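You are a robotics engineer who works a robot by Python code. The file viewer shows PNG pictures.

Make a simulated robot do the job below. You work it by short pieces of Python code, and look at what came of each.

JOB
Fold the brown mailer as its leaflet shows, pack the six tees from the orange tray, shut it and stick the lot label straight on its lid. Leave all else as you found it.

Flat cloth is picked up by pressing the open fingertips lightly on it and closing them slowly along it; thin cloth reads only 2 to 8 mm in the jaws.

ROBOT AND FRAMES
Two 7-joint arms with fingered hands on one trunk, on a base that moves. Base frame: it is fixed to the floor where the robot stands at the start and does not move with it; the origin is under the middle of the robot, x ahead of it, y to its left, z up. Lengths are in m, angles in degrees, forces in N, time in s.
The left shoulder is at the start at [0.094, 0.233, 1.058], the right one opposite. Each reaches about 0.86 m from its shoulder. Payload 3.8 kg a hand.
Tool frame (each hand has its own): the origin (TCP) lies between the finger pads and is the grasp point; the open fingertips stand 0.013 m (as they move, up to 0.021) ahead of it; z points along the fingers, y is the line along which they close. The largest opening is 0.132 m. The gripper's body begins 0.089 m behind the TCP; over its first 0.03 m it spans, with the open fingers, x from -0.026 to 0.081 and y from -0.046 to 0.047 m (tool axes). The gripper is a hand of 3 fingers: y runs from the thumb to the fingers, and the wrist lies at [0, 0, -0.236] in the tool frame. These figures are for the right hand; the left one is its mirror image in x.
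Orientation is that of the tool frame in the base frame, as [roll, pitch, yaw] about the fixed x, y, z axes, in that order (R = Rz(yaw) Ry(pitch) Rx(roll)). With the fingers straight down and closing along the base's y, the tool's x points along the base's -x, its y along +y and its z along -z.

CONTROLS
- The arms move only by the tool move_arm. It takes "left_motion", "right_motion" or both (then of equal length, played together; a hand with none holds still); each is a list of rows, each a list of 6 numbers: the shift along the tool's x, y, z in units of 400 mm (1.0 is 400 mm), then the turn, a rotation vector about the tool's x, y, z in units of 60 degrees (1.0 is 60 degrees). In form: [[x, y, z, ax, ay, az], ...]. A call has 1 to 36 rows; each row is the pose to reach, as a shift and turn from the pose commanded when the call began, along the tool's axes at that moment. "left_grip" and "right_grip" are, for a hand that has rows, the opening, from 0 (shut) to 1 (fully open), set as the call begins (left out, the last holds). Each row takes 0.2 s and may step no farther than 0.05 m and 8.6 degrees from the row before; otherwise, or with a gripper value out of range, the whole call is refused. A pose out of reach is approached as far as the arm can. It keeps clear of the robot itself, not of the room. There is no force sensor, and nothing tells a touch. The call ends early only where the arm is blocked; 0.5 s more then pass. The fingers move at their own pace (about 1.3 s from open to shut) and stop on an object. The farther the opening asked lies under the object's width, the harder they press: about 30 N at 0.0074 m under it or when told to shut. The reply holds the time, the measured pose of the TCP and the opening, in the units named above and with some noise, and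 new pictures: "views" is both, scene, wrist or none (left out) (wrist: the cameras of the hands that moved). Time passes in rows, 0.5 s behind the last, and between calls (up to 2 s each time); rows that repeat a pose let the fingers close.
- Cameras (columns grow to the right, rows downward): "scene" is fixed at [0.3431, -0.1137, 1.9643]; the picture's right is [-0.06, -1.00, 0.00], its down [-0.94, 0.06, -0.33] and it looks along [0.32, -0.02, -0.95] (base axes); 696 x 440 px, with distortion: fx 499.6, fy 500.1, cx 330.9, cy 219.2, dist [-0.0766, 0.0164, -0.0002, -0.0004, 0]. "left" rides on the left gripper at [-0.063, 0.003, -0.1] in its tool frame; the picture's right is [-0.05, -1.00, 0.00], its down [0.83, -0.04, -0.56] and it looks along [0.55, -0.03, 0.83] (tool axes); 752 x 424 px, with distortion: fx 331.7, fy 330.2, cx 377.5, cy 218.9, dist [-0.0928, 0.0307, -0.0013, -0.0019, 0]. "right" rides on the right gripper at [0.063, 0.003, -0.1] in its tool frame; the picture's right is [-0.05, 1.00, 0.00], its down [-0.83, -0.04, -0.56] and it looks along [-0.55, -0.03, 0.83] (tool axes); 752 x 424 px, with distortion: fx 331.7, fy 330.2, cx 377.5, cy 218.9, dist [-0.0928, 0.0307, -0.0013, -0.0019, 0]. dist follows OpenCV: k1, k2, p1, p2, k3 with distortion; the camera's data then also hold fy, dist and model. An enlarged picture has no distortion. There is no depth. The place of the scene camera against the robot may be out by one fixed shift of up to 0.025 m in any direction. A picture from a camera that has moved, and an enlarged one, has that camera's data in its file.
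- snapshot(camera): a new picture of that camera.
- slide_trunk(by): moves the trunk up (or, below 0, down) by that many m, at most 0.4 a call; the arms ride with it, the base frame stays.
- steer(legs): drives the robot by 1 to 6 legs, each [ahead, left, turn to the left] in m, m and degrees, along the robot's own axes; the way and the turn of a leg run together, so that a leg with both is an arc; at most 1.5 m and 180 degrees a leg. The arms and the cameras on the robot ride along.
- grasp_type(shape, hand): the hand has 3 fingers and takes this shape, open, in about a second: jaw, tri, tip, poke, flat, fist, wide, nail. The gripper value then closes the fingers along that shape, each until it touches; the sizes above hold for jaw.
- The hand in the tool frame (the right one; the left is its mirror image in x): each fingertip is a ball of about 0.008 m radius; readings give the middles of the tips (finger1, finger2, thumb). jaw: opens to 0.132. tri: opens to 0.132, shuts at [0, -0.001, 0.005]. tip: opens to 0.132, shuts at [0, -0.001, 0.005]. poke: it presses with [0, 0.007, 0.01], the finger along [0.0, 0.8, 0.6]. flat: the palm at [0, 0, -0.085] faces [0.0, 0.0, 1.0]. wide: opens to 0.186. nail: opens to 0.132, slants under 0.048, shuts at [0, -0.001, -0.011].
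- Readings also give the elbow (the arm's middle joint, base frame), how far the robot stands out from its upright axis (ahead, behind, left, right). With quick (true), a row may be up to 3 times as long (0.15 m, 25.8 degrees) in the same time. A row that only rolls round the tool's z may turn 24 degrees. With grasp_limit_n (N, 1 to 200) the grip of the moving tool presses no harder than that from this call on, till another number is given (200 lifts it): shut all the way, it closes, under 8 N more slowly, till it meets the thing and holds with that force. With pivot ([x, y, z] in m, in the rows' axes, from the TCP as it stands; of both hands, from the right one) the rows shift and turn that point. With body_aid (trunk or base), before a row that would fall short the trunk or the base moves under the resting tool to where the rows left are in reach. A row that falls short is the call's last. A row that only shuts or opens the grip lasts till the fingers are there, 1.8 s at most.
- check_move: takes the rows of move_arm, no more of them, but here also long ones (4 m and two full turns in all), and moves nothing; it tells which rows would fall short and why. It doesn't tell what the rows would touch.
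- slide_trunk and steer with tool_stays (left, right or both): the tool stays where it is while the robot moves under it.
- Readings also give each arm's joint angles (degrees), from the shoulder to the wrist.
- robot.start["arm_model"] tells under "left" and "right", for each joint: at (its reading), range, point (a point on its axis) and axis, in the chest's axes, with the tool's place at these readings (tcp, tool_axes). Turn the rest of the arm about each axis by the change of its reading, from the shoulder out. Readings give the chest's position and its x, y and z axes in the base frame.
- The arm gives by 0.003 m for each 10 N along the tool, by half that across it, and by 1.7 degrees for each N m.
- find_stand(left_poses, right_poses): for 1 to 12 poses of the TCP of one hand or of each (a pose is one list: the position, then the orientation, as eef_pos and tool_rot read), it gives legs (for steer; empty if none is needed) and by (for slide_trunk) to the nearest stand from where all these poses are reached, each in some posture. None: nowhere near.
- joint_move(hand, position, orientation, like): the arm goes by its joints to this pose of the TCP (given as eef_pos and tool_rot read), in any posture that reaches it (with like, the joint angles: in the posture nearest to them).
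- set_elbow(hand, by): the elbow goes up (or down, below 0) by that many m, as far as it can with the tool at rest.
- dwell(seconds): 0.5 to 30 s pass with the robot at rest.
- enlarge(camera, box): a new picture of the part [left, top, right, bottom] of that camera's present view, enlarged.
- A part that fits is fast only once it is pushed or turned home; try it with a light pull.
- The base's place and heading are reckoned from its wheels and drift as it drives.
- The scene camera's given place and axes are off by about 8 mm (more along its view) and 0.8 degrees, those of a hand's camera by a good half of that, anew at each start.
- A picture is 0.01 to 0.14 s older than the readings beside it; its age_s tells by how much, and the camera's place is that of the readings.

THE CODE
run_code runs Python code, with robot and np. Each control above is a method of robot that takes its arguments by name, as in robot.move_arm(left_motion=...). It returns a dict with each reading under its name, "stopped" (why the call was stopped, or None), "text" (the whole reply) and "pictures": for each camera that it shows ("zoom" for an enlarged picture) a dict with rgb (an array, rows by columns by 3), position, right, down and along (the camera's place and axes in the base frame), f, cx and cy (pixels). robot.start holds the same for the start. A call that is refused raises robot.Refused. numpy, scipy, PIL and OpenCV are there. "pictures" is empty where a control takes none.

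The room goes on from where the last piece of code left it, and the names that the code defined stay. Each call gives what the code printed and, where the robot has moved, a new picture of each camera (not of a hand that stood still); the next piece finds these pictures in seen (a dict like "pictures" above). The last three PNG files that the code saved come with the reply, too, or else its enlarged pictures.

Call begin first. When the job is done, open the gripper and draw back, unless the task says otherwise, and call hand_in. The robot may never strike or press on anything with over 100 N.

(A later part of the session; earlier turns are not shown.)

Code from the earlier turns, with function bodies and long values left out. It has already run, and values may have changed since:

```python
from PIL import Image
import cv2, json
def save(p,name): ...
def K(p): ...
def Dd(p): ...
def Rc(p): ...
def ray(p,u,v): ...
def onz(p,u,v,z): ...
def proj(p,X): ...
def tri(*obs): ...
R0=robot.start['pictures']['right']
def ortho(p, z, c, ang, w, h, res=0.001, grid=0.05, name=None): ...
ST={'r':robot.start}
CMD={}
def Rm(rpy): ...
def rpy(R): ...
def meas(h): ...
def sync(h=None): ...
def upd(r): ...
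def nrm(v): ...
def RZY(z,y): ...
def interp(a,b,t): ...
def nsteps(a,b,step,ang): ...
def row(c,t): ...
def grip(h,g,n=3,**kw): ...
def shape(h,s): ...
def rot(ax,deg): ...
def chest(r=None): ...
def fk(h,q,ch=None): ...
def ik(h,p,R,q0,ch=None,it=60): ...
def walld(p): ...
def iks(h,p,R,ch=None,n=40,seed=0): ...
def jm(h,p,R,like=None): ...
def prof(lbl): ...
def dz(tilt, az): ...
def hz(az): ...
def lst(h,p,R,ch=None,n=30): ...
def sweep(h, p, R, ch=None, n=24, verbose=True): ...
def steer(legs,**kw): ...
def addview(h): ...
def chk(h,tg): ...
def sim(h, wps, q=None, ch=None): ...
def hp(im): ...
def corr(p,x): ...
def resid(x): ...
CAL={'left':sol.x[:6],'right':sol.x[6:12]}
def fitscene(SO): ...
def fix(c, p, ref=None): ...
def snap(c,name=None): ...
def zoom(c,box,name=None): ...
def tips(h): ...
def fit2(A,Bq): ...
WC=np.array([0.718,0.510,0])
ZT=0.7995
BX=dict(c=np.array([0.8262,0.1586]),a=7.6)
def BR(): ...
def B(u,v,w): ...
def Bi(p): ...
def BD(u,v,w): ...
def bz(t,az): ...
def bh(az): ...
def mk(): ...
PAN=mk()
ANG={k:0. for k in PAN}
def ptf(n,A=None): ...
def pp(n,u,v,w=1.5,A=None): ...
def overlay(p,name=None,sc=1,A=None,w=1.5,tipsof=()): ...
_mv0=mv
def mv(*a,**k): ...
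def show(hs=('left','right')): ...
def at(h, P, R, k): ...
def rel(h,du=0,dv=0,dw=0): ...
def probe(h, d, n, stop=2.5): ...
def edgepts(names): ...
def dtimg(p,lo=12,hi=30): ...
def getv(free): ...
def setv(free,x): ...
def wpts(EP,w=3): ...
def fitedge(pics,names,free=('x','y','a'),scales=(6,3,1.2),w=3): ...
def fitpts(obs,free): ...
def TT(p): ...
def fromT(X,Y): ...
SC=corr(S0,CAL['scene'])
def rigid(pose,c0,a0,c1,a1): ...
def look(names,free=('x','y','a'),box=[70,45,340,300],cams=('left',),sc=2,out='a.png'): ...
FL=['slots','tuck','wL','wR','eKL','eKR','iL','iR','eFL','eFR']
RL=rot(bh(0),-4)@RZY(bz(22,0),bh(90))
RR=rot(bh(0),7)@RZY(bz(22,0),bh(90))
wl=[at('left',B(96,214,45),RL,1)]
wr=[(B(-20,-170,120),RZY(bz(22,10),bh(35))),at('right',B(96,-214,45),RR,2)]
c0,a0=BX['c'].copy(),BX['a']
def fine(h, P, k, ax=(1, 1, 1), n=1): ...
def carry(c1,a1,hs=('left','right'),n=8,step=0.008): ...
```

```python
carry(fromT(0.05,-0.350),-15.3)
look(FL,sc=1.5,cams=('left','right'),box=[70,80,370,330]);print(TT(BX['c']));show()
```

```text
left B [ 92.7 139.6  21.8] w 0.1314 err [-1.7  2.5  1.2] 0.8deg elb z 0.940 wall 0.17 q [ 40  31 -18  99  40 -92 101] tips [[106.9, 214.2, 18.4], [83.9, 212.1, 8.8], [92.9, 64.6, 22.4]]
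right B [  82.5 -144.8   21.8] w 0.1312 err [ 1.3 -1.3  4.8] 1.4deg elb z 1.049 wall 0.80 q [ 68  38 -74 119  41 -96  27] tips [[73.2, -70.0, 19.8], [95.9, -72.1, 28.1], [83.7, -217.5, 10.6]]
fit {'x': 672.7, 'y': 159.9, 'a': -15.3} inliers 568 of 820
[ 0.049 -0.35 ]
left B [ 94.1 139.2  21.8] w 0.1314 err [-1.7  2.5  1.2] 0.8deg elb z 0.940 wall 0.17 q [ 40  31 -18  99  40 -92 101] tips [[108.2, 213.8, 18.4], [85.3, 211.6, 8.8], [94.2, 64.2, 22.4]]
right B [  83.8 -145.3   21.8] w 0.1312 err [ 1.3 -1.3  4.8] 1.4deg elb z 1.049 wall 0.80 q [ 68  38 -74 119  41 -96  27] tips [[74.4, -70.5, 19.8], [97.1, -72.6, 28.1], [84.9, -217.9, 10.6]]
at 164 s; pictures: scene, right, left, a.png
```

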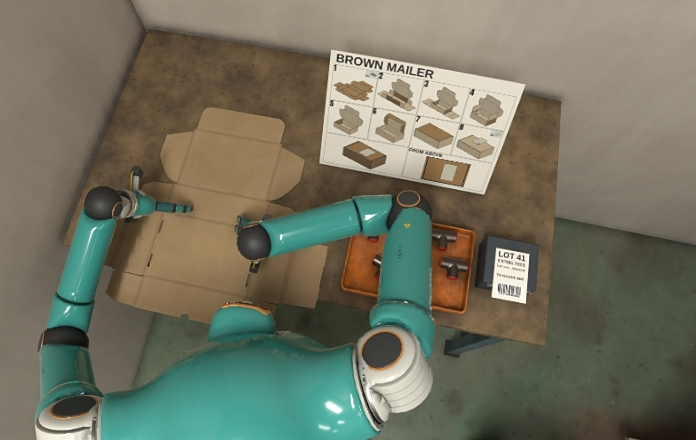

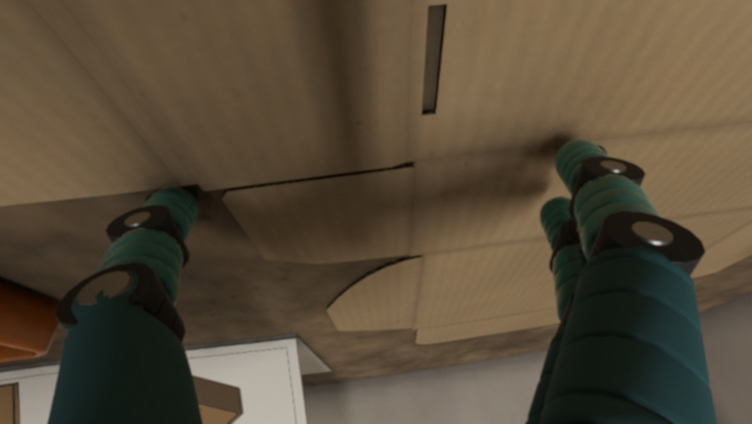

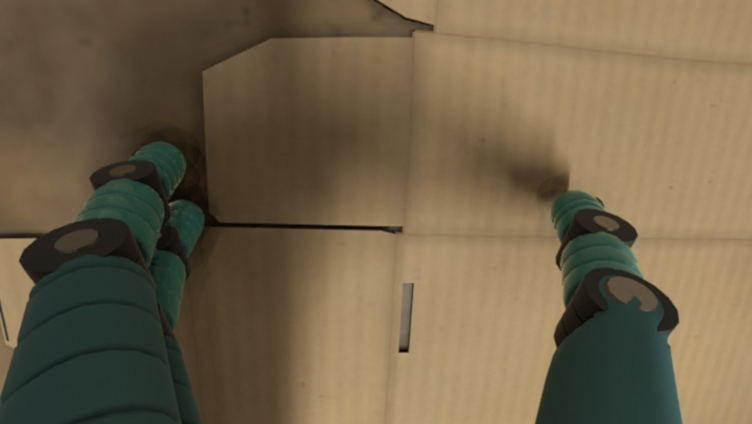

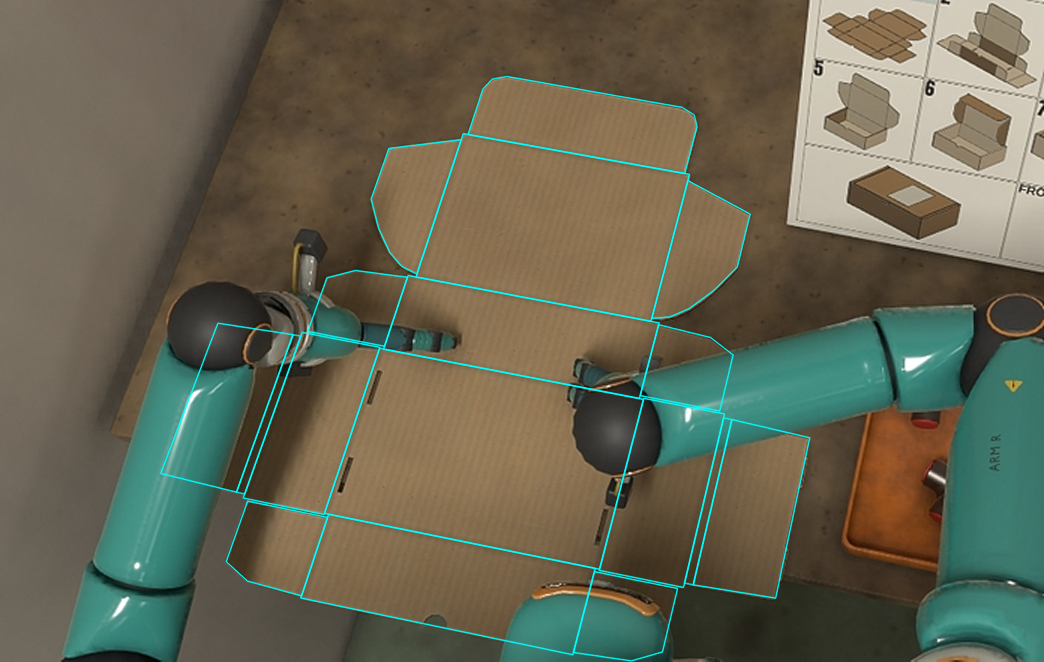

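```python
mv(left=rel('left',8,0,1),right=rel('right',8,0,3),quiet=True)
mv(left=rel('left',0,-20,110),right=rel('right',0,0,110))
def goto_stand(X,Y,hd):
    x,y,h0=ST['r']['robot x, y, heading'];d=fromT(X,Y)-[x,y];l=[float(d@hz(h0)[:2]),float(d@hz(h0+90)[:2]),0]
    legs=[l]+([[0,0,float(hd-h0)]] if abs(hd-h0)>0.5 else [])
    print(legs);return steer(legs)
goto_stand(-0.39,-0.575,3)
print(TT(ST['r']['robot x, y, heading']))
Lp=snap('left');Rp=snap('right');z=zoom('scene',[70,80,370,330])
fitedge([z],FL);fitedge([Lp],FL);fitedge([Rp],FL)
```

```text
left B [102.  117.6 131.7] w 0.1319 err [-1.7  1.   0.1] 0.4deg elb z 0.987 wall 0.15 q [  51   34  -17  104   48 -104  110] tips [[116.1, 192.2, 127.5], [93.4, 191.2, 117.1], [102.3, 42.6, 133.0]]
right B [  89.4 -143.9  130.6] w 0.1321 err [-1.1  0.1  0.6] 0.4deg elb z 1.122 wall 0.79 q [  80   42  -66  125   58 -101   29] tips [[80.8, -69.0, 129.8], [103.5, -71.4, 137.9], [89.9, -217.7, 118.1]]
[[-0.10138265550904609, 0.0647458679989241, 0], [0, 0, -5.1]]
left B [ 14.8  99.7 130.3] w 0.1319 err [0. 0. 0.] 0.0deg elb z 0.988 wall 0.14 q [  51   34  -17  104   48 -104  110] tips [[35.5, 172.7, 125.9], [12.9, 173.7, 115.4], [8.2, 25.0, 131.9]]
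right B [ -23.1 -159.8  132.1] w 0.1321 err [0. 0. 0.] 0.0deg elb z 1.120 wall 0.81 q [  80   42  -66  125   58 -101   29] tips [[-25.0, -84.4, 131.6], [-2.5, -88.9, 139.6], [-29.2, -233.3, 119.4]]
[-0.393 -0.569]
fit {'x': 672.2, 'y': 160.3, 'a': -15.4} inliers 417 of 562
fit {'x': 671.9, 'y': 160.2, 'a': -15.5} inliers 163 of 255
fit {'x': 673.7, 'y': 160.5, 'a': -15.2} inliers 228 of 351
at 168 s; pictures: scene, right, left, 226_zoom.png
```

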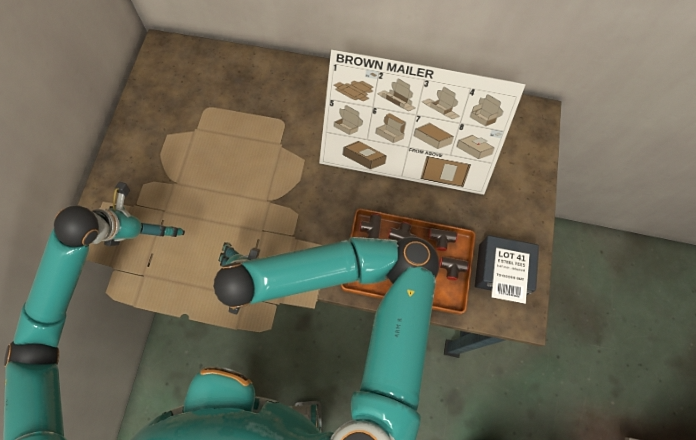

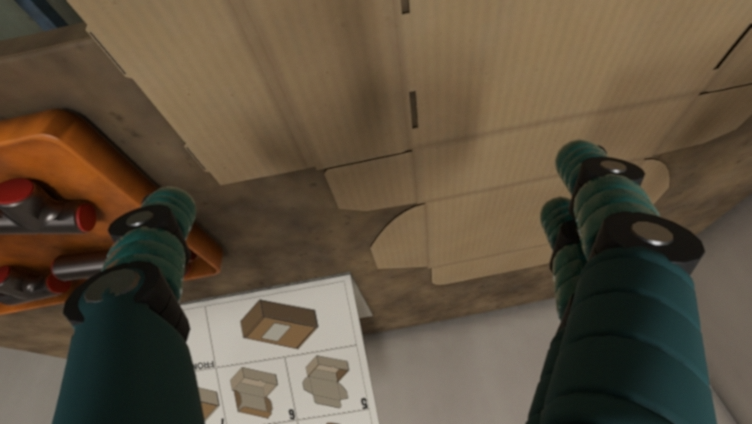

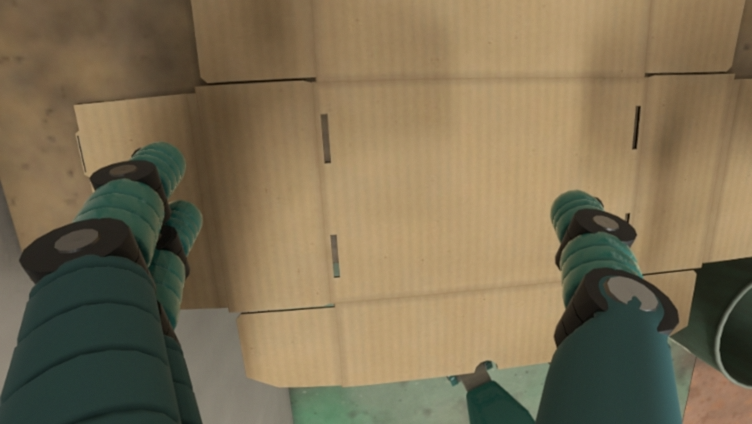

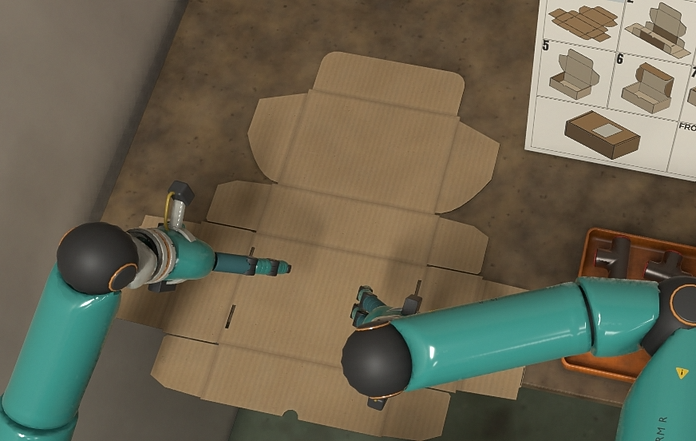

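```python
BX['c']=np.array([0.6726,0.1603]);BX['a']=-15.35
# finger profile tables (mm): opening -> tip, distal joint, middle joint (y,z); thumb given with y>0 too
PROF={'jaw':{'f':{0:[(8,5),(23,-7),(38,-39)],39:[(27.5,5),(41,-8),(50,-42)],132:[(74,5),(71,-12),(59,-45)]},'t':{0:[(9,4),(20,-13),(43,-41)],39:[(29,4),(39,-12),(55,-46)],132:[(75,4),(73,-15),(59,-46)]}},
      'nail':{'f':{0:[(8,-11),(28,-15),(52,-43)],24:[(20,-11),(40,-16),(57,-47)],48:[(32,-11),(50,-19),(63,-52)],132:[(74,5),(71,-12),(59,-45)]},'t':{0:[(8,-12),(31,-16),(56,-45)],24:[(21,-12),(43,-17),(60,-48)],48:[(33,-12),(54,-18),(63,-52)],132:[(75,4),(73,-15),(59,-46)]}}}
def fprof(sh,k,w):
    T=PROF[sh][k];ks=sorted(T);A=np.array([T[x] for x in ks],float).reshape(len(ks),-1);return np.array([np.interp(w,ks,A[:,i]) for i in range(6)]).reshape(3,2)
def tipo(h,k,g,sh='jaw'):
    s=1 if h=='right' else -1
    y,z=fprof(sh,'t' if k==2 else 'f',g*132)[0]
    return np.array([[12*s,-12*s,0,0][k],-y if k==2 else y,z])/1000     # k=3: between the two fingers
def spheres(h,g,sh='jaw'):
    s=1 if h=='right' else -1;S=[]
    for nm,x,k,sg in(('f1',12*s,'f',1),('f2',-12*s,'f',1),('th',0,'t',-1)):
        P=[np.array([x,sg*y,z]) for y,z in list(fprof(sh,k,g*132))+[(31,-89)]];rr=[8,9.5,11,12]
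        S.append((nm+'tip',P[0],8))
        for i in range(3):
            for t in np.linspace(0,1,[3,5,6][i]+1)[1:]: S.append((nm,P[i]+(P[i+1]-P[i])*t,rr[i]+(rr[i+1]-rr[i])*t))
    for y in(-20,0,20): S.append(('palm',np.array([0,y,-115]),28))
    for y in(-32,-16,0,16,32):
        for x in(-13,13): S.append(('palm',np.array([x,y,-103]),14))
    for z in(-145,-170,-195): S.append(('neck',np.array([0,0,z]),31))
    S+=[('wrist',np.array([0,0,-236]),42),('cam',np.array([66*s,3,-104]),17),('cam',np.array([42*s,3,-108]),11)]
    return S
def body(h,pose,g,sh='jaw',q=None):
    S=spheres(h,g,sh);n=[s[0] for s in S];X=pose[0]+np.array([s[1] for s in S])/1000@pose[1].T;r=[s[2] for s in S]
    if q is not None:
        P=fk(h,q)[2];ex=[('fore',P[5]+(P[3]-P[5])*t,42+8*t) for t in np.linspace(0.1,0.9,8)]+[('elbow',P[3],58)]+[('upper',P[3]+(P[1]-P[3])*t,52) for t in np.linspace(0.15,0.7,4)]
        n+=[e[0] for e in ex];X=np.vstack([X,[e[1] for e in ex]]);r+=[e[2] for e in ex]
    return n,X,np.array(r,float)
def dpoly(Xb,n,A=None):
    R,t=ptf(n,A);Y=(Xb-t)@R;V=np.array(PAN[n][3],'float32')
    d=np.array([max(0,-cv2.pointPolygonTest(V,(float(a),float(b)),True)) for a,b in Y[:,:2]]);return np.hypot(d,Y[:,2]-1.5)-1.5
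LEAF=dict(Y=(-0.997,-0.574),X=0.335,tilt=30,L=0.32)
def clear(h,pose,g,sh='jaw',q=None,A=None,other=None,thr=8,skip=()):
    n,X,r=body(h,pose,g,sh,q);Xb=(X-np.r_[BX['c'],ZT])@BR()*1000;out={}
    def add(nm,d):
        for i in np.argsort(d)[:40]:
            if d[i]<thr and (nm,n[i]) not in out: out[(nm,n[i])]=round(float(d[i]))
    for p in PAN:
        if p not in skip: add(p,dpoly(Xb,p,A)-r)
    d=X[:,:2]-WC[:2];TX=d@[0.9646,-0.264];TY=d@[0.264,0.9646];w=X[:,2]-ZT
    add('WALL',-TY*1000-r-25);add('BACKWALL',(0.657-TX)*1000-r-20)
    add('table',np.hypot(np.maximum(0,-TX),np.maximum(0,np.maximum(w,-0.04-w)))*1000-r)
    box=lambda x0,x1,y0,y1,z1:np.sqrt(np.maximum(0,np.maximum(x0-TX,TX-x1))**2+np.maximum(0,np.maximum(y0-TY,TY-y1))**2+np.maximum(0,w-z1)**2)*1000
    if 'tray' not in skip: add('TRAY',box(0.02,0.228,-0.985,-0.69,0.04)-r-10)
    if 'disp' not in skip: add('DISP',box(0.02,0.2,-1.13,-0.99,0.10)-r-10)
    a=np.radians(LEAF['tilt']);s=np.clip((TX-LEAF['X'])*np.sin(a)+w*np.cos(a),0,LEAF['L'])
    add('LEAF',np.sqrt((TX-LEAF['X']-s*np.sin(a))**2+(w-s*np.cos(a))**2+np.maximum(0,np.maximum(LEAF['Y'][0]-TY,TY-LEAF['Y'][1]))**2)*1000-r-15)
    if other is not None: add('OTHER',(np.linalg.norm(X[:,None]-other[1][None],axis=2)*1000-other[2][None]).min(1)-r-8)
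    return {a+':'+b:v for (a,b),v in out.items()}
def cur(h): return body(h,meas(h),ST['r'][h+'_width']/0.132,ST['r'][h+'_shape'] if ST['r'][h+'_shape'] in PROF else 'jaw',ST['r'][h+'_joint angles'])
def plan(h,wps,g,sh='jaw',As=None,other='cur',q=None,start=None,thr=8,skip=(),sub=True):
    oh='left' if h=='right' else 'right';O=cur(oh) if isinstance(other,str) else other
    q=np.array(ST['r'][h+'_joint angles'] if q is None else q,float);c=start or CMD[h];Ap=dict(ANG)
    for i,w in enumerate(wps):
        w=(c[0] if w[0] is None else np.array(w[0],float),c[1] if w[1] is None else w[1]);k=nsteps(c,w,0.015,6);ok=True;res={}
        An=dict(ANG,**As[i]) if As else Ap
        for j in range(k):
            f=(j+1)/k;t=interp(c,w,f);q,o=ik(h,t[0],t[1],q);ok&=o
            if sub or j==k-1:
                for a,v in clear(h,t,g,sh,q,{n:Ap[n]+(An[n]-Ap[n])*f for n in Ap},O,thr,skip).items(): res[a]=min(v,res.get(a,99))
        c=w;Ap=An;e=fk(h,q)[2][3];print(i,'ok' if ok else 'IK FAILS',np.round(q).astype(int),'ez %.2f wall %.2f'%(e[2],walld(e)),res)
    return q
print(tri((SC,332,50),(corr(R0,CAL['right']),443,390)) if False else '')
# leaflet tilt from its top corners: width is the same as at the foot
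for z_ in(0.95,1.0,1.05): a_,b_=onz(SC,332,50,z_),onz(SC,526,84,z_);print(z_,TT(a_),TT(b_))
```

```text
0.95 [ 0.571 -0.561] [ 0.57  -1.035]
1.0 [ 0.533 -0.568] [ 0.532 -1.019]
1.05 [ 0.494 -0.576] [ 0.494 -1.003]
at 168 s; pictures: none, as the robot has not moved
```

```python
LEAF.update(tilt=32,L=0.30);ANG['root']=0.
def ptf(n,A=None):
    A=A or ANG;par,hp_,ax,_=PAN[n]
    if par is None:
        Q=rot((0,1,0),A.get('root',0));c=np.array([82,0,1.5]);return Q,c-Q@c
    R,t=ptf(par,A);Q=rot(ax,A[n]);c=np.r_[hp_,1.5];return R@Q,t+R@(c-Q@c)
def AA(**k): return dict(ANG,**k)
RL=RZY(bz(20,5),bh(90));RL=rot(bh(0),2.6)@RL;gl=0.5
print([(RL@tipo('left',k,gl))[2] for k in range(3)])
wl=[at('left',B(125,30,60),RL,tipo('left',2,gl)),at('left',B(125,0,11),RL,tipo('left',2,gl))]
wl[0]=(wl[1][0]+[0,0,0.05],RL)
qL=plan('left',wl,gl,other=None);OL=body('left',wl[-1],gl,q=qL)
RH=RZY(bz(22,0),bh(0));to=tipo('right',2,0.36,'nail');vh=-70
wr=[(B(-120,-120,110),RZY(bz(20,10),bh(45))),at('right',B(-180,vh,50),RH,to),at('right',B(-180,vh,-22),RH,to),at('right',B(-146,vh,-22),RH,to)];As=[{}]*4
for b in(5,15,25,35,45):
    A=AA(root=b,K=b);wr.append(at('right',B(*pp('F',-146,vh,-13,A)),RZY(bz(22-b*0.2,0),bh(0)),to));As.append(dict(root=b,K=b))
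plan('right',wr,0.36,'nail',As,other=OL)
print(clear('left',wl[-1],gl,q=qL,A=AA(root=45,K=45),thr=25))
```

```text
[np.float64(0.002406213277583035), np.float64(-0.005766248239021904), np.float64(-0.006855700761439046)]
0 ok [ 64  19 -31  73  32 -92 113] ez 1.01 wall 0.22 {}
1 ok [ 61  17 -33  69  30 -86 112] ez 1.00 wall 0.23 {'K:thtip': 0, 'K:f2tip': 1, 'K:th': 5, 'K:f2': 5, 'table:thtip': 3, 'table:f2tip': 4, 'table:th': 8}
0 ok [  76   25  -66  126   55 -113   77] ez 1.07 wall 0.72 {}
1 ok [  73   12  -74  112   45 -113  123] ez 1.03 wall 0.67 {}
2 ok [  69   11  -81  106   38 -104  122] ez 1.00 wall 0.68 {'F:f1tip': -9, 'F:f2tip': -9, 'F:f1': -6, 'F:f2': -6}
3 ok [  70   14  -80  103   39 -101  118] ez 1.01 wall 0.69 {'base:f1': -6, 'base:f2': -6, 'F:f1tip': -9, 'F:f2tip': -9, 'F:f1': -6, 'F:f2': -6, 'base:f2tip': -6, 'base:f1tip': -6}
4 ok [  71   15  -77  106   43 -104  118] ez 1.02 wall 0.69 {'base:f2tip': -2, 'base:f1tip': -2, 'base:f1': 1, 'base:f2': 1, 'F:f2tip': -3, 'F:f1tip': -3, 'F:f1': 1, 'F:f2': 1, 'F:th': 6, 'F:thtip': 5}
5 ok [  74   16  -72  108   48 -107  117] ez 1.04 wall 0.69 {'base:f1tip': 7, 'base:f2tip': 7, 'F:thtip': 5, 'F:th': 6, 'F:f1tip': 6, 'F:f2tip': 6}
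6 ok [  76   18  -66  109   54 -109  115] ez 1.06 wall 0.69 {'F:thtip': 5, 'F:th': 7}
7 ok [  79   20  -61  107   59 -111  111] ez 1.08 wall 0.69 {'F:thtip': 5, 'F:th': 8, 'OTHER:cam': 4}
8 ok [  82   22  -57  104   63 -111  107] ez 1.10 wall 0.70 {'F:thtip': 5, 'OTHER:cam': 1}
{'base:f2': 23, 'base:f2tip': 23, 'F:fore': 1, 'K:thtip': 0, 'K:f2tip': 1, 'K:th': 5, 'K:f2': 5, 'K:f1tip': 9, 'K:f1': 13, 'lid:f1tip': 21, 'lid:f1': 25, 'eFL:fore': 22, 'table:thtip': 3, 'table:f2tip': 4, 'table:th': 8, 'table:f2': 8, 'table:f1tip': 12, 'table:f1': 16}
at 168 s; pictures: none, as the robot has not moved
```

```python
mv(left=wl[0],lg=gl,hold=1)
r=upd(robot.set_elbow(hand='left',by=0.04));show(('left',))
mv(left=(wl[1][0]+[0,0,0.006],RL),quiet=True);probe('left',(0,0,-2),8,stop=3.5)
shape('right','nail');grip('right',0.36)
RH=RZY(bz(28,0),bh(0));vh=-90
wr=[(B(-120,-130,110),RZY(bz(20,10),bh(45))),at('right',B(-182,vh,50),RH,to),at('right',B(-182,vh,-15),RH,to),at('right',B(-146,vh,-15),RH,to)]
plan('right',wr,0.36,'nail')
```

```text
left B [122.2  40.3  67.3] w 0.0667 err [-1.  -1.7 -0.6] 0.3deg elb z 1.012 wall 0.22 q [ 64  18 -31  74  32 -93 112] tips [[135.1, 79.7, 69.7], [112.5, 79.9, 61.7], [124.2, -4.2, 60.8]]
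left B [122.8  40.1  67. ] w 0.0661 err [-0.4 -1.8 -0.9] 0.3deg elb z 1.047 wall 0.19 q [ 70  26 -46  74  45 -86 121] tips [[135.9, 80.6, 69.6], [113.4, 82.0, 60.4], [124.1, -1.1, 59.7]]
probe -1.3 [np.float64(-1.3), np.float64(0.4), np.float64(2.4), np.float64(4.3)]
left B [121.4  40.9  20.2] w 0.0651 err [-1.8 -1.1  4.3] 0.9deg elb z 1.033 wall 0.19 q [ 67  25 -48  70  44 -79 120] tips [[134.5, 81.4, 22.3], [112.0, 82.6, 12.9], [122.8, -0.5, 13.5]]
0 ok [  75   26  -66  128   55 -113   77] ez 1.07 wall 0.73 {}
1 ok [  78   13  -81  117   46 -113  132] ez 1.06 wall 0.66 {}
2 ok [  74   12  -89  111   39 -106  132] ez 1.03 wall 0.67 {'F:f1tip': 3, 'F:f2tip': 3}
3 ok [  75   16  -88  109   40 -102  127] ez 1.04 wall 0.69 {'F:f1tip': 3, 'F:f2tip': 3, 'F:thtip': 7, 'base:f1tip': 5, 'base:f2tip': 5}
at 178 s; pictures: scene, right, left
```

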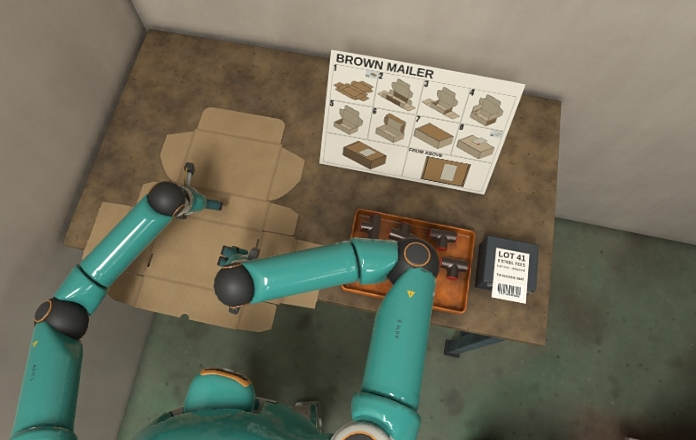

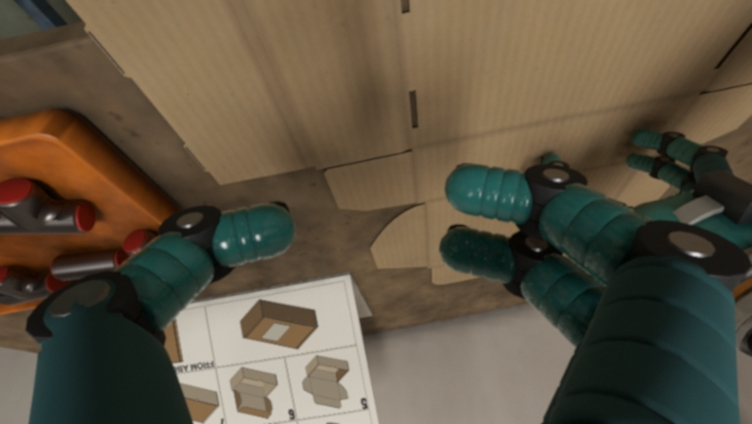

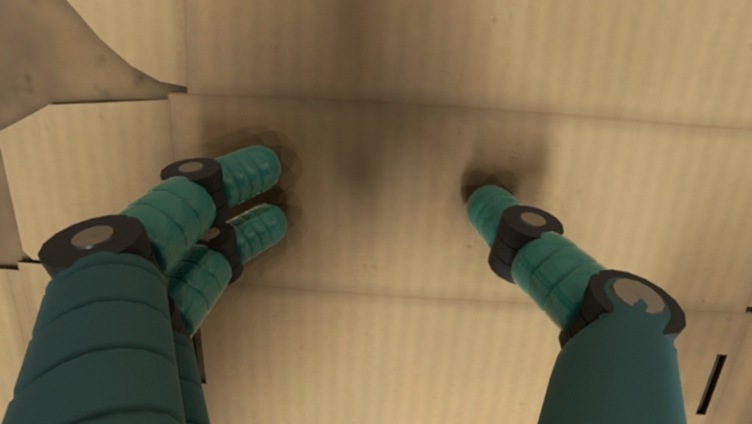

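```python
def check(h,wps):
    t=robot.check_move(**{h+'_motion':[row(CMD[h],w) for w in wps]})['text'];print(t[:600])
check('right',wr)
for z_ in(0.9,1.0,1.1,1.2,1.3):
    a_=onz(SC,243,303,z_)[:2]-[0.2995,0.0085];b_=onz(SC,227,367,z_)[:2]-ST['r']['robot x, y, heading'][:2];h_=ST['r']['robot x, y, heading'][2]
    print(z_,a_@hz(8.1)[:2],a_@hz(98.1)[:2],b_@hz(h_)[:2],b_@hz(h_+90)[:2])
```

```text
every row is in reach
right fingertips at the last pose, as now bent (base frame): [[0.567, 0.108, 0.813], [0.56, 0.085, 0.813], [0.508, 0.111, 0.782]]
0.9 0.23112922044799858 0.007719234934823974 0.2093653255549457 0.0072486493585028205
1.0 0.21076591524717775 -0.006601521303358676 0.20247384239538224 -0.012767275163717133
1.1 0.19040261004635683 -0.020922277541541367 0.19558235923581882 -0.03278319968593706
1.2 0.17003930484553598 -0.035243033779724035 0.1886908760762554 -0.052799124208157015
1.3 0.14967599964471506 -0.049563790017906735 0.18179939291669192 -0.07281504873037695
at 178 s; pictures: scene
```

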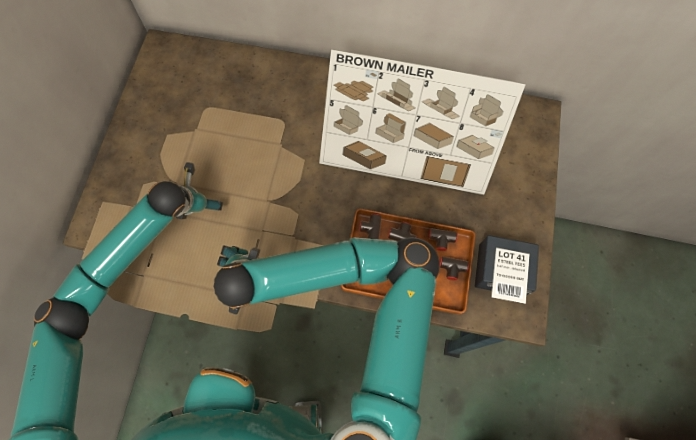

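```python
zoom('scene',[130,330,370,440],'a.png')
save(robot.start['pictures']['left'],'b.png')
```

```text
at 178 s; pictures: a.png, b.png
```

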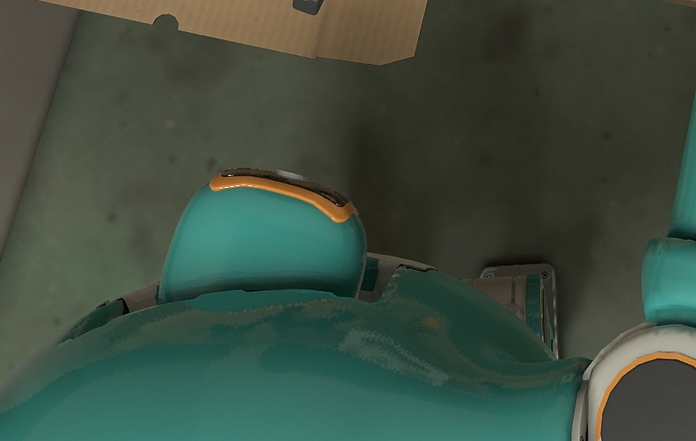

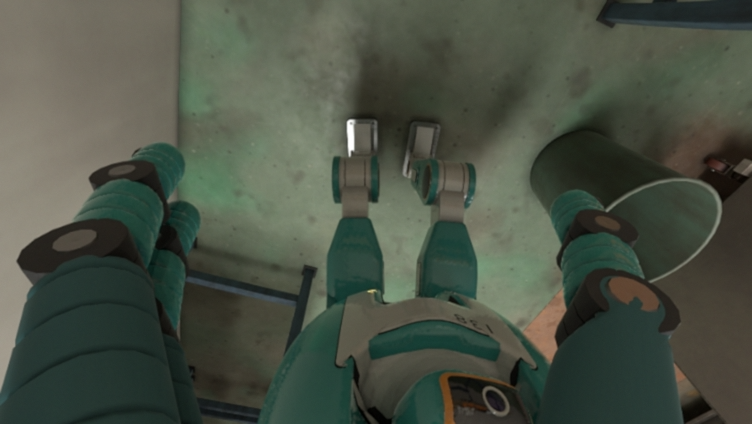

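```python
_clear0=clear
def clear(h,pose,g,sh='jaw',q=None,A=None,other=None,thr=8,skip=()):
    o=_clear0(h,pose,g,sh,q,A,other,thr,skip);n,X,r=body(h,pose,g,sh,q);c,C=chest()
    for nm,pc,rr in(('HEAD',(0.125,0,0),72),('CHEST',(0,0.05,-0.03),125),('CHEST',(0,-0.05,-0.03),125),('BELLY',(0,0,-0.2),125)):
        d=np.linalg.norm(X-(c+C@np.array(pc)),axis=1)*1000-r-rr
        for i in np.where(d<thr+5)[0]:
            if n[i]!='upper': o[nm+':'+n[i]]=min(o.get(nm+':'+n[i],99),round(d[i]))
    return o
plan('right',wr,0.36,'nail',thr=20,skip=tuple(PAN))
mv(right=wr[:2],hold=1);fine('right',(-182,vh,50),2);off=CMD['right'][0]-wr[1][0];print(off)
```

```text
0 ok [  75   26  -66  128   55 -113   77] ez 1.07 wall 0.73 {'HEAD:wrist': 25}
1 ok [  78   13  -81  117   46 -113  132] ez 1.06 wall 0.66 {'HEAD:wrist': 17, 'HEAD:fore': 24}
2 ok [  74   12  -89  111   39 -106  132] ez 1.03 wall 0.67 {}
3 ok [  75   16  -88  109   40 -102  127] ez 1.04 wall 0.69 {}
right B [-129.8 -115.9   88.4] w 0.0485 err [ 17.6 -25.9  33.6] 29.3deg elb z 1.141 wall 0.69 q [  90   25  -84  126   59 -100  108] tips [[-113.8, -90.6, 107.9], [-104.5, -112.4, 111.1], [-160.2, -132.8, 86.9]]
SHORT right hand out of reach, approached as far as the arm can row 9 (row 9: the arm would meet the robot's body; short by 0.004 m and 2.0 degrees)
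[ 0.0004  0.0174 -0.0033]
at 182 s; pictures: scene, right
```

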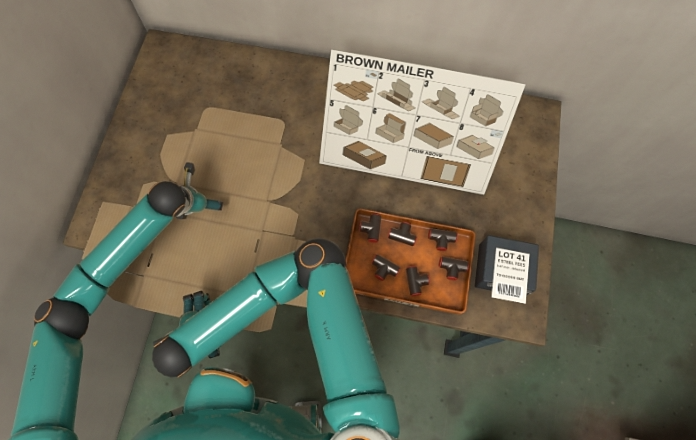

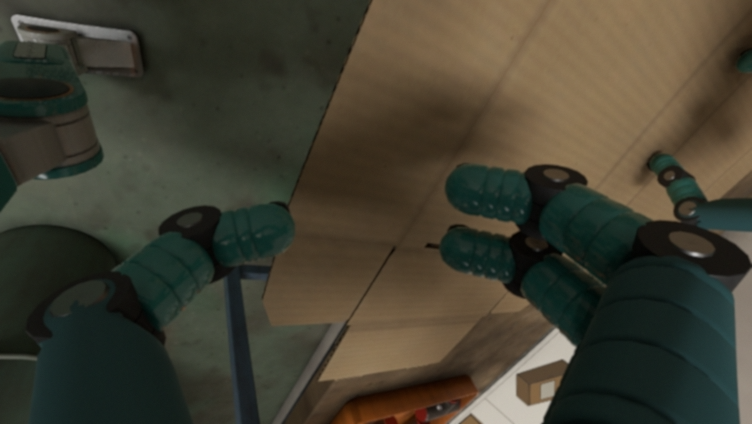

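```python
class Halt(Exception): pass
def mv(*a,**k):
    r=_mv0(*a,**k);bad=bool(r['stopped'])
    for key in r:
        if 'out of reach' in key or 'short' in key:
            print('SHORT',key,r[key]);bad=True;sync(key.split()[0]) if key.split()[0] in CMD else sync()
    if bad: raise Halt('move fell short or was stopped')
    return r
wr=[at('right',B(-184,vh,25),RZY(bz(25,0),bh(10)),to),at('right',B(-184,vh,5),RH,to)]
plan('right',wr,0.36,'nail',thr=25,skip=tuple(PAN))
mv(right=wr,hold=1);fine('right',(-182,vh,-14),2);show(('right',))
mv(right=rel('right',36,0,0),step=0.012,hold=1)
```

```text
0 ok [  84   14  -88  114   52 -102  125] ez 1.09 wall 0.65 {}
1 ok [  81   12  -90  113   46 -104  137] ez 1.06 wall 0.66 {}
right B [-149.   -89.    10.3] w 0.0485 err [0.5 1.  0.5] 0.7deg elb z 1.076 wall 0.65 q [  83   12  -92  114   47 -102  139] tips [[-125.6, -77.5, 34.8], [-127.5, -101.4, 33.9], [-183.3, -89.5, 4.7]]
right B [-148.8  -90.1   -8.3] w 0.0485 err [-0.6  0.4  0.6] 0.6deg elb z 1.068 wall 0.65 q [  82   12  -95  112   46 -100  139] tips [[-125.4, -78.5, 16.2], [-127.3, -102.4, 15.3], [-183.1, -90.6, -13.9]]
right B [-112.   -88.5   -9.7] w 0.0485 err [ 0.2  2.  -0.8] 0.6deg elb z 1.078 wall 0.67 q [ 83  16 -94 109  45 -96 134] tips [[-88.6, -76.9, 14.8], [-90.5, -100.8, 13.9], [-146.3, -89.0, -15.3]]
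at 186 s; pictures: scene, right
```

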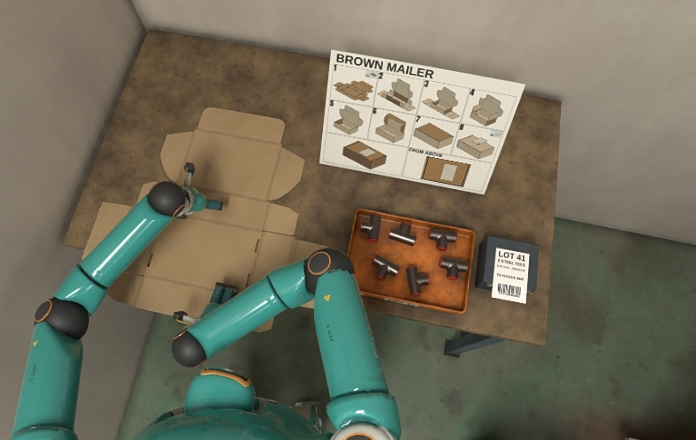

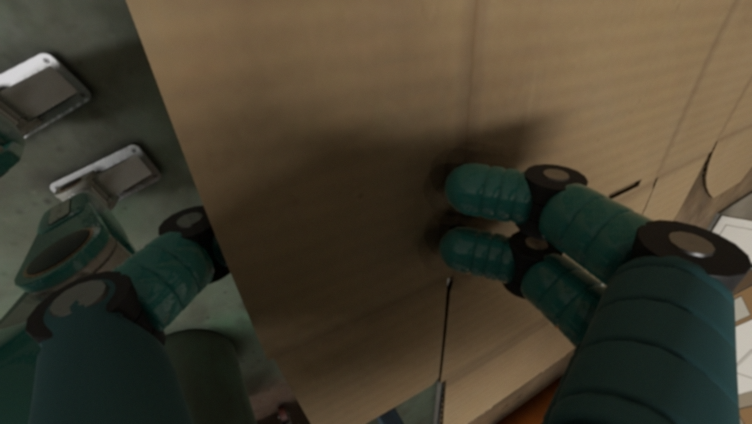

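```python
def hook(b,uu=-146,dw=-12): 
    A=AA(root=b,K=b,F=0);return at('right',B(*pp('F',uu,vh,dw,A)),RZY(bz(max(28-b*0.8,5),0),bh(0)),to)
bs=(4,8,14,20,28,36,42)
plan('right',[hook(b) for b in bs],0.36,'nail',[dict(root=b,K=b) for b in bs],thr=20,skip=('F','base'))
mv(right=[hook(b) for b in bs[:4]],step=0.012,hold=1)
ANG.update(root=20,K=20)
z,ps=look(None,cams=('left','right'),box=[70,80,370,360],sc=1.5);overlay(ps[1],'b.png');
```

```text
0 ok [ 84  18 -91 111  50 -96 132] ez 1.09 wall 0.68 {'eFR:f2tip': 19}
1 ok [ 85  20 -88 112  54 -95 129] ez 1.10 wall 0.68 {}
2 ok [ 85  23 -83 112  60 -93 126] ez 1.11 wall 0.70 {}
3 ok [ 86  26 -79 111  66 -92 121] ez 1.12 wall 0.71 {}
4 ok [ 87  29 -74 108  75 -92 114] ez 1.13 wall 0.72 {}
5 ok [ 89  30 -71 107  79 -93 111] ez 1.15 wall 0.73 {}
6 ok [ 91  32 -70 105  81 -94 109] ez 1.16 wall 0.73 {}
right B [-103.3  -88.5   60.4] w 0.0485 err [-0.9  1.5 -1.5] 0.6deg elb z 1.115 wall 0.71 q [ 86  26 -79 111  66 -92 121] tips [[-74.2, -76.8, 77.6], [-76.1, -100.7, 77.3], [-138.5, -88.7, 65.1]]
at 188 s; pictures: scene, right, a.png, b.png
```

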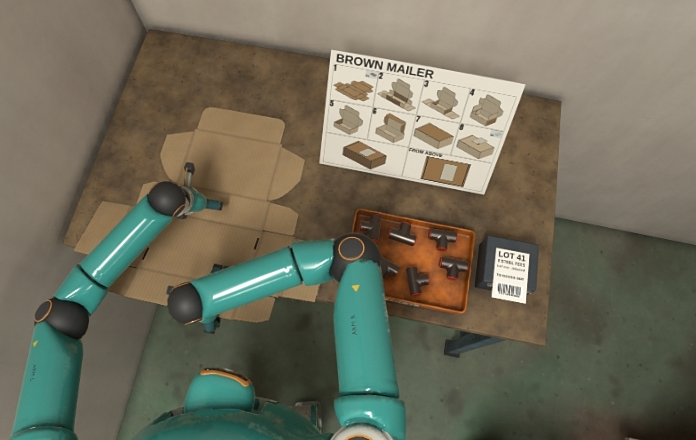

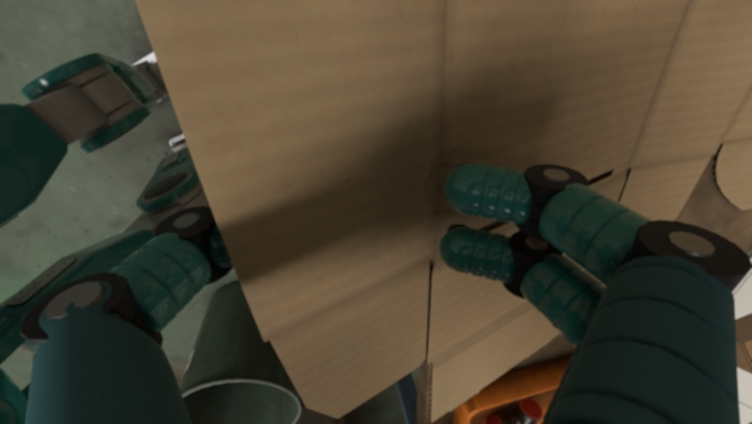

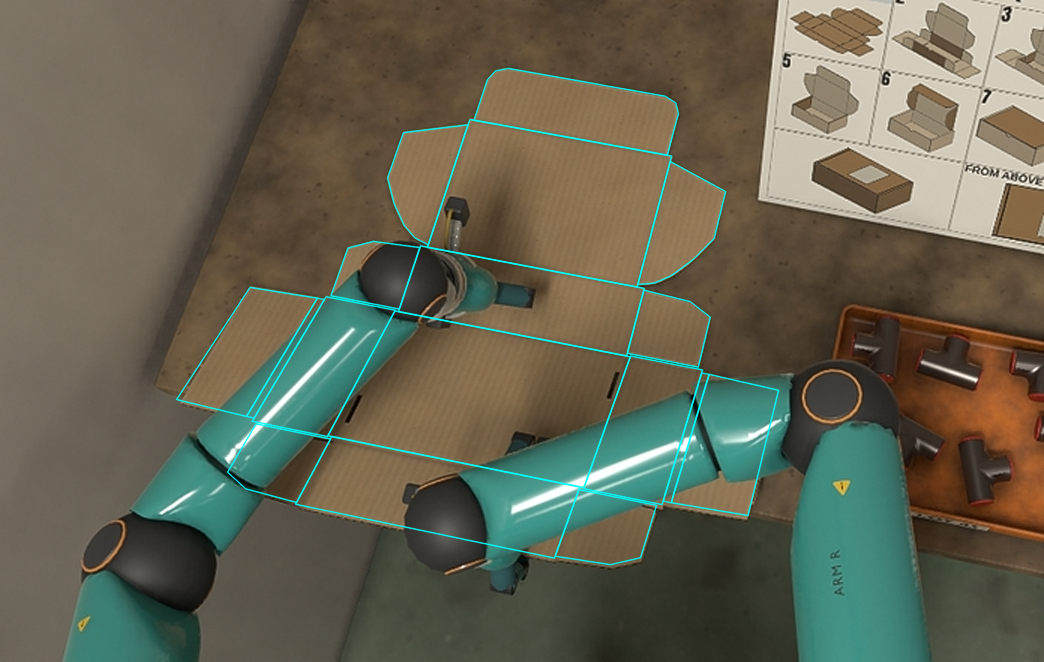

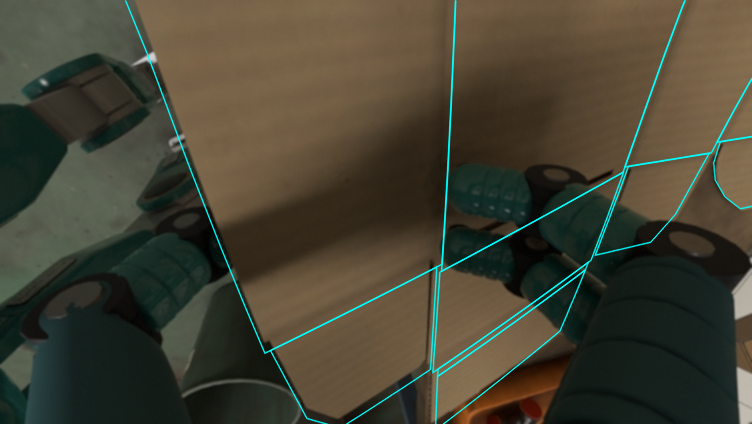

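```python
def now(h,thr=15,A=None,**k): 
    return clear(h,meas(h),ST['r'][h+'_width']/0.132,ST['r'][h+'_shape'] if ST['r'][h+'_shape'] in PROF else 'jaw',ST['r'][h+'_joint angles'],A,cur('left' if h=='right' else 'right'),thr,**k)
print(now('left',20,AA(root=45,K=45),skip=('K','lid')))
mv(right=[hook(b) for b in(28,36,45)],step=0.012,hold=3)
ANG.update(root=44,K=44);z,ps=look(None,cams=('right',),box=[70,80,370,360],sc=1,out='b.png')
mv(right=[hook(b) for b in(36,28,22,18)],step=0.012,hold=2)
ANG.update(root=22,K=22);z,ps=look(None,cams=('right',),box=[70,80,370,360],sc=1.5);overlay(ps[0],'c.png');
```

```text
{'F:fore': 19, 'table:thtip': 6, 'table:f2tip': 6, 'table:f2': 10, 'table:th': 10, 'table:f1tip': 14, 'table:f1': 18}
right B [-55.6 -89.7 144.1] w 0.049 err [-0.5  0.3  0. ] 0.4deg elb z 1.163 wall 0.73 q [ 91  32 -69 104  81 -95 108] tips [[-24.6, -78.0, 157.5], [-26.6, -101.9, 157.6], [-89.7, -89.6, 150.4]]
right B [-106.2  -89.2   55.3] w 0.0483 err [-1.8  0.8  0.1] 0.4deg elb z 1.115 wall 0.70 q [ 86  25 -81 112  64 -92 123] tips [[-77.5, -77.5, 73.1], [-79.4, -101.4, 72.8], [-140.7, -89.3, 59.5]]
at 194 s; pictures: scene, right, b.png, a.png, c.png
```

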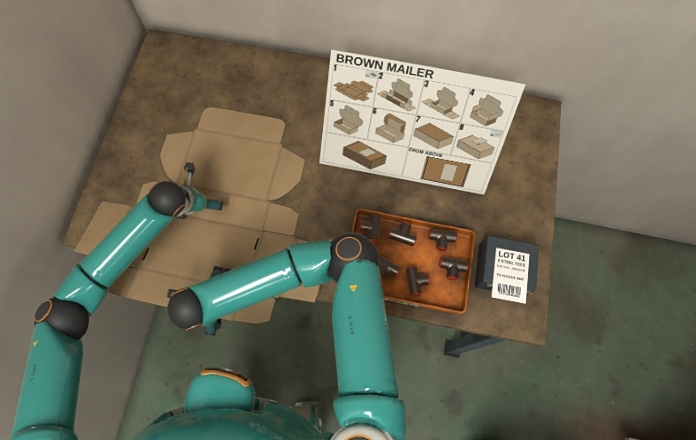

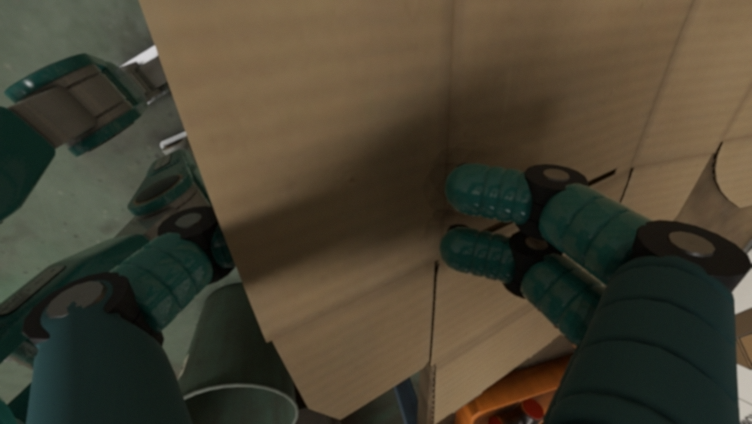

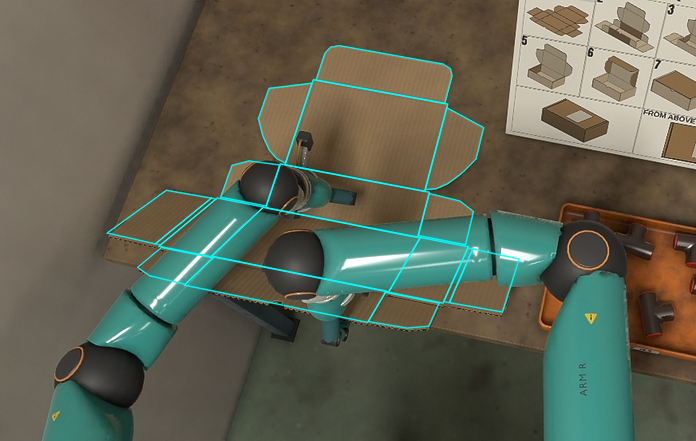

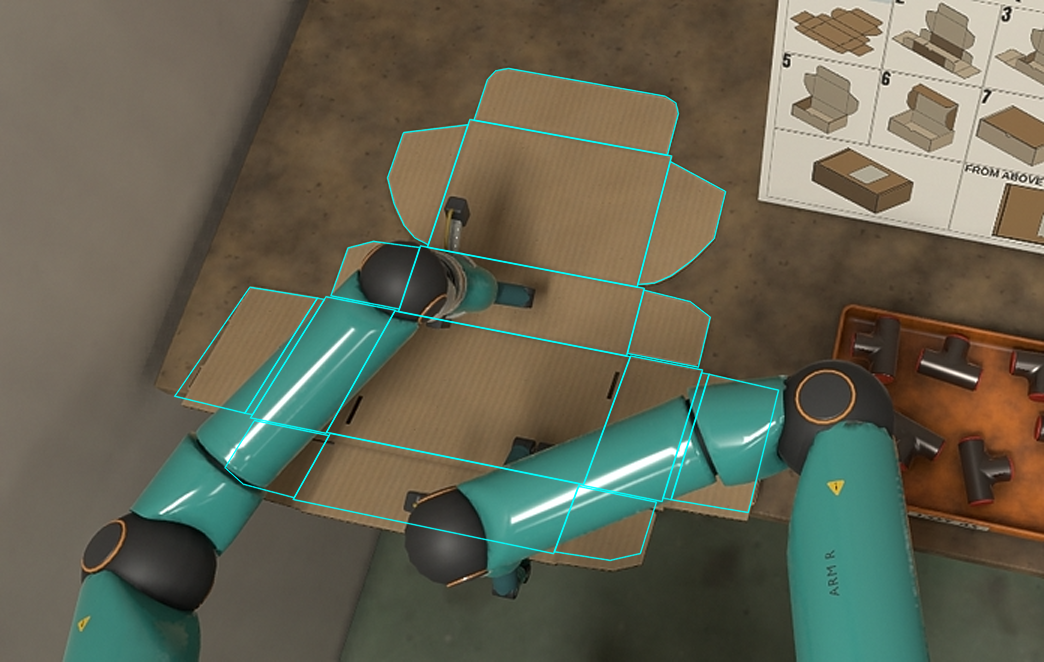

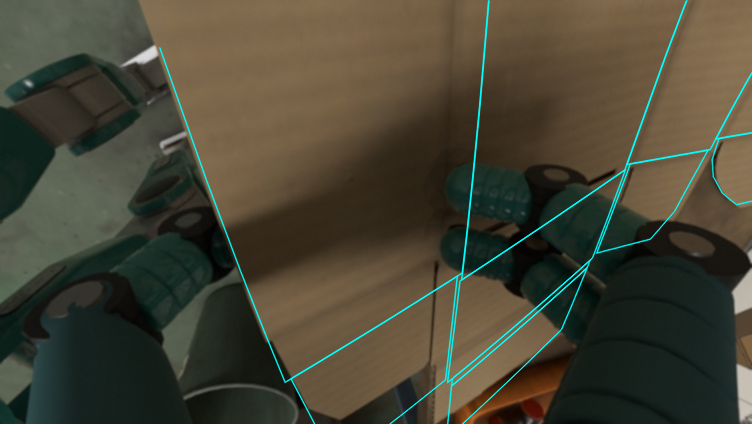

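```python
ims=[]
for b in(12,7,2):
    mv(right=hook(b),step=0.012,hold=2);p=snap('right');ANG.update(root=b,K=b);fitedge([p],['F','eFR','base'],('root','F'));ANG['K']=ANG['root'];ims.append(overlay(p))
Image.fromarray(np.vstack(ims)).save('a.png')
```

```text
right B [-107.5  -88.8   35.2] w 0.0483 err [1.4 1.2 0.5] 0.3deg elb z 1.108 wall 0.69 q [ 85  22 -85 112  58 -94 127] tips [[-80.3, -77.2, 55.3], [-82.3, -101.1, 54.9], [-142.2, -88.8, 36.6]]
fit {'root': 15.3, 'F': -6.0} inliers 42 of 106
right B [-110.6  -89.8   18. ] w 0.0483 err [0.5 0.2 0.7] 0.3deg elb z 1.096 wall 0.68 q [ 85  20 -89 112  53 -94 131] tips [[-84.9, -78.1, 39.9], [-86.7, -102.0, 39.3], [-144.4, -89.9, 16.5]]
fit {'root': 9.3, 'F': -7.5} inliers 46 of 103
right B [-111.1  -88.8    0.5] w 0.0488 err [0.6 1.2 0.7] 0.3deg elb z 1.084 wall 0.67 q [ 84  17 -92 110  48 -96 133] tips [[-86.9, -77.1, 24.1], [-87.1, -100.8, 23.5], [-145.7, -89.2, -4.0]]
fit {'root': 4.3, 'F': 0.9} inliers 42 of 98
at 197 s; pictures: scene, right, a.png
```

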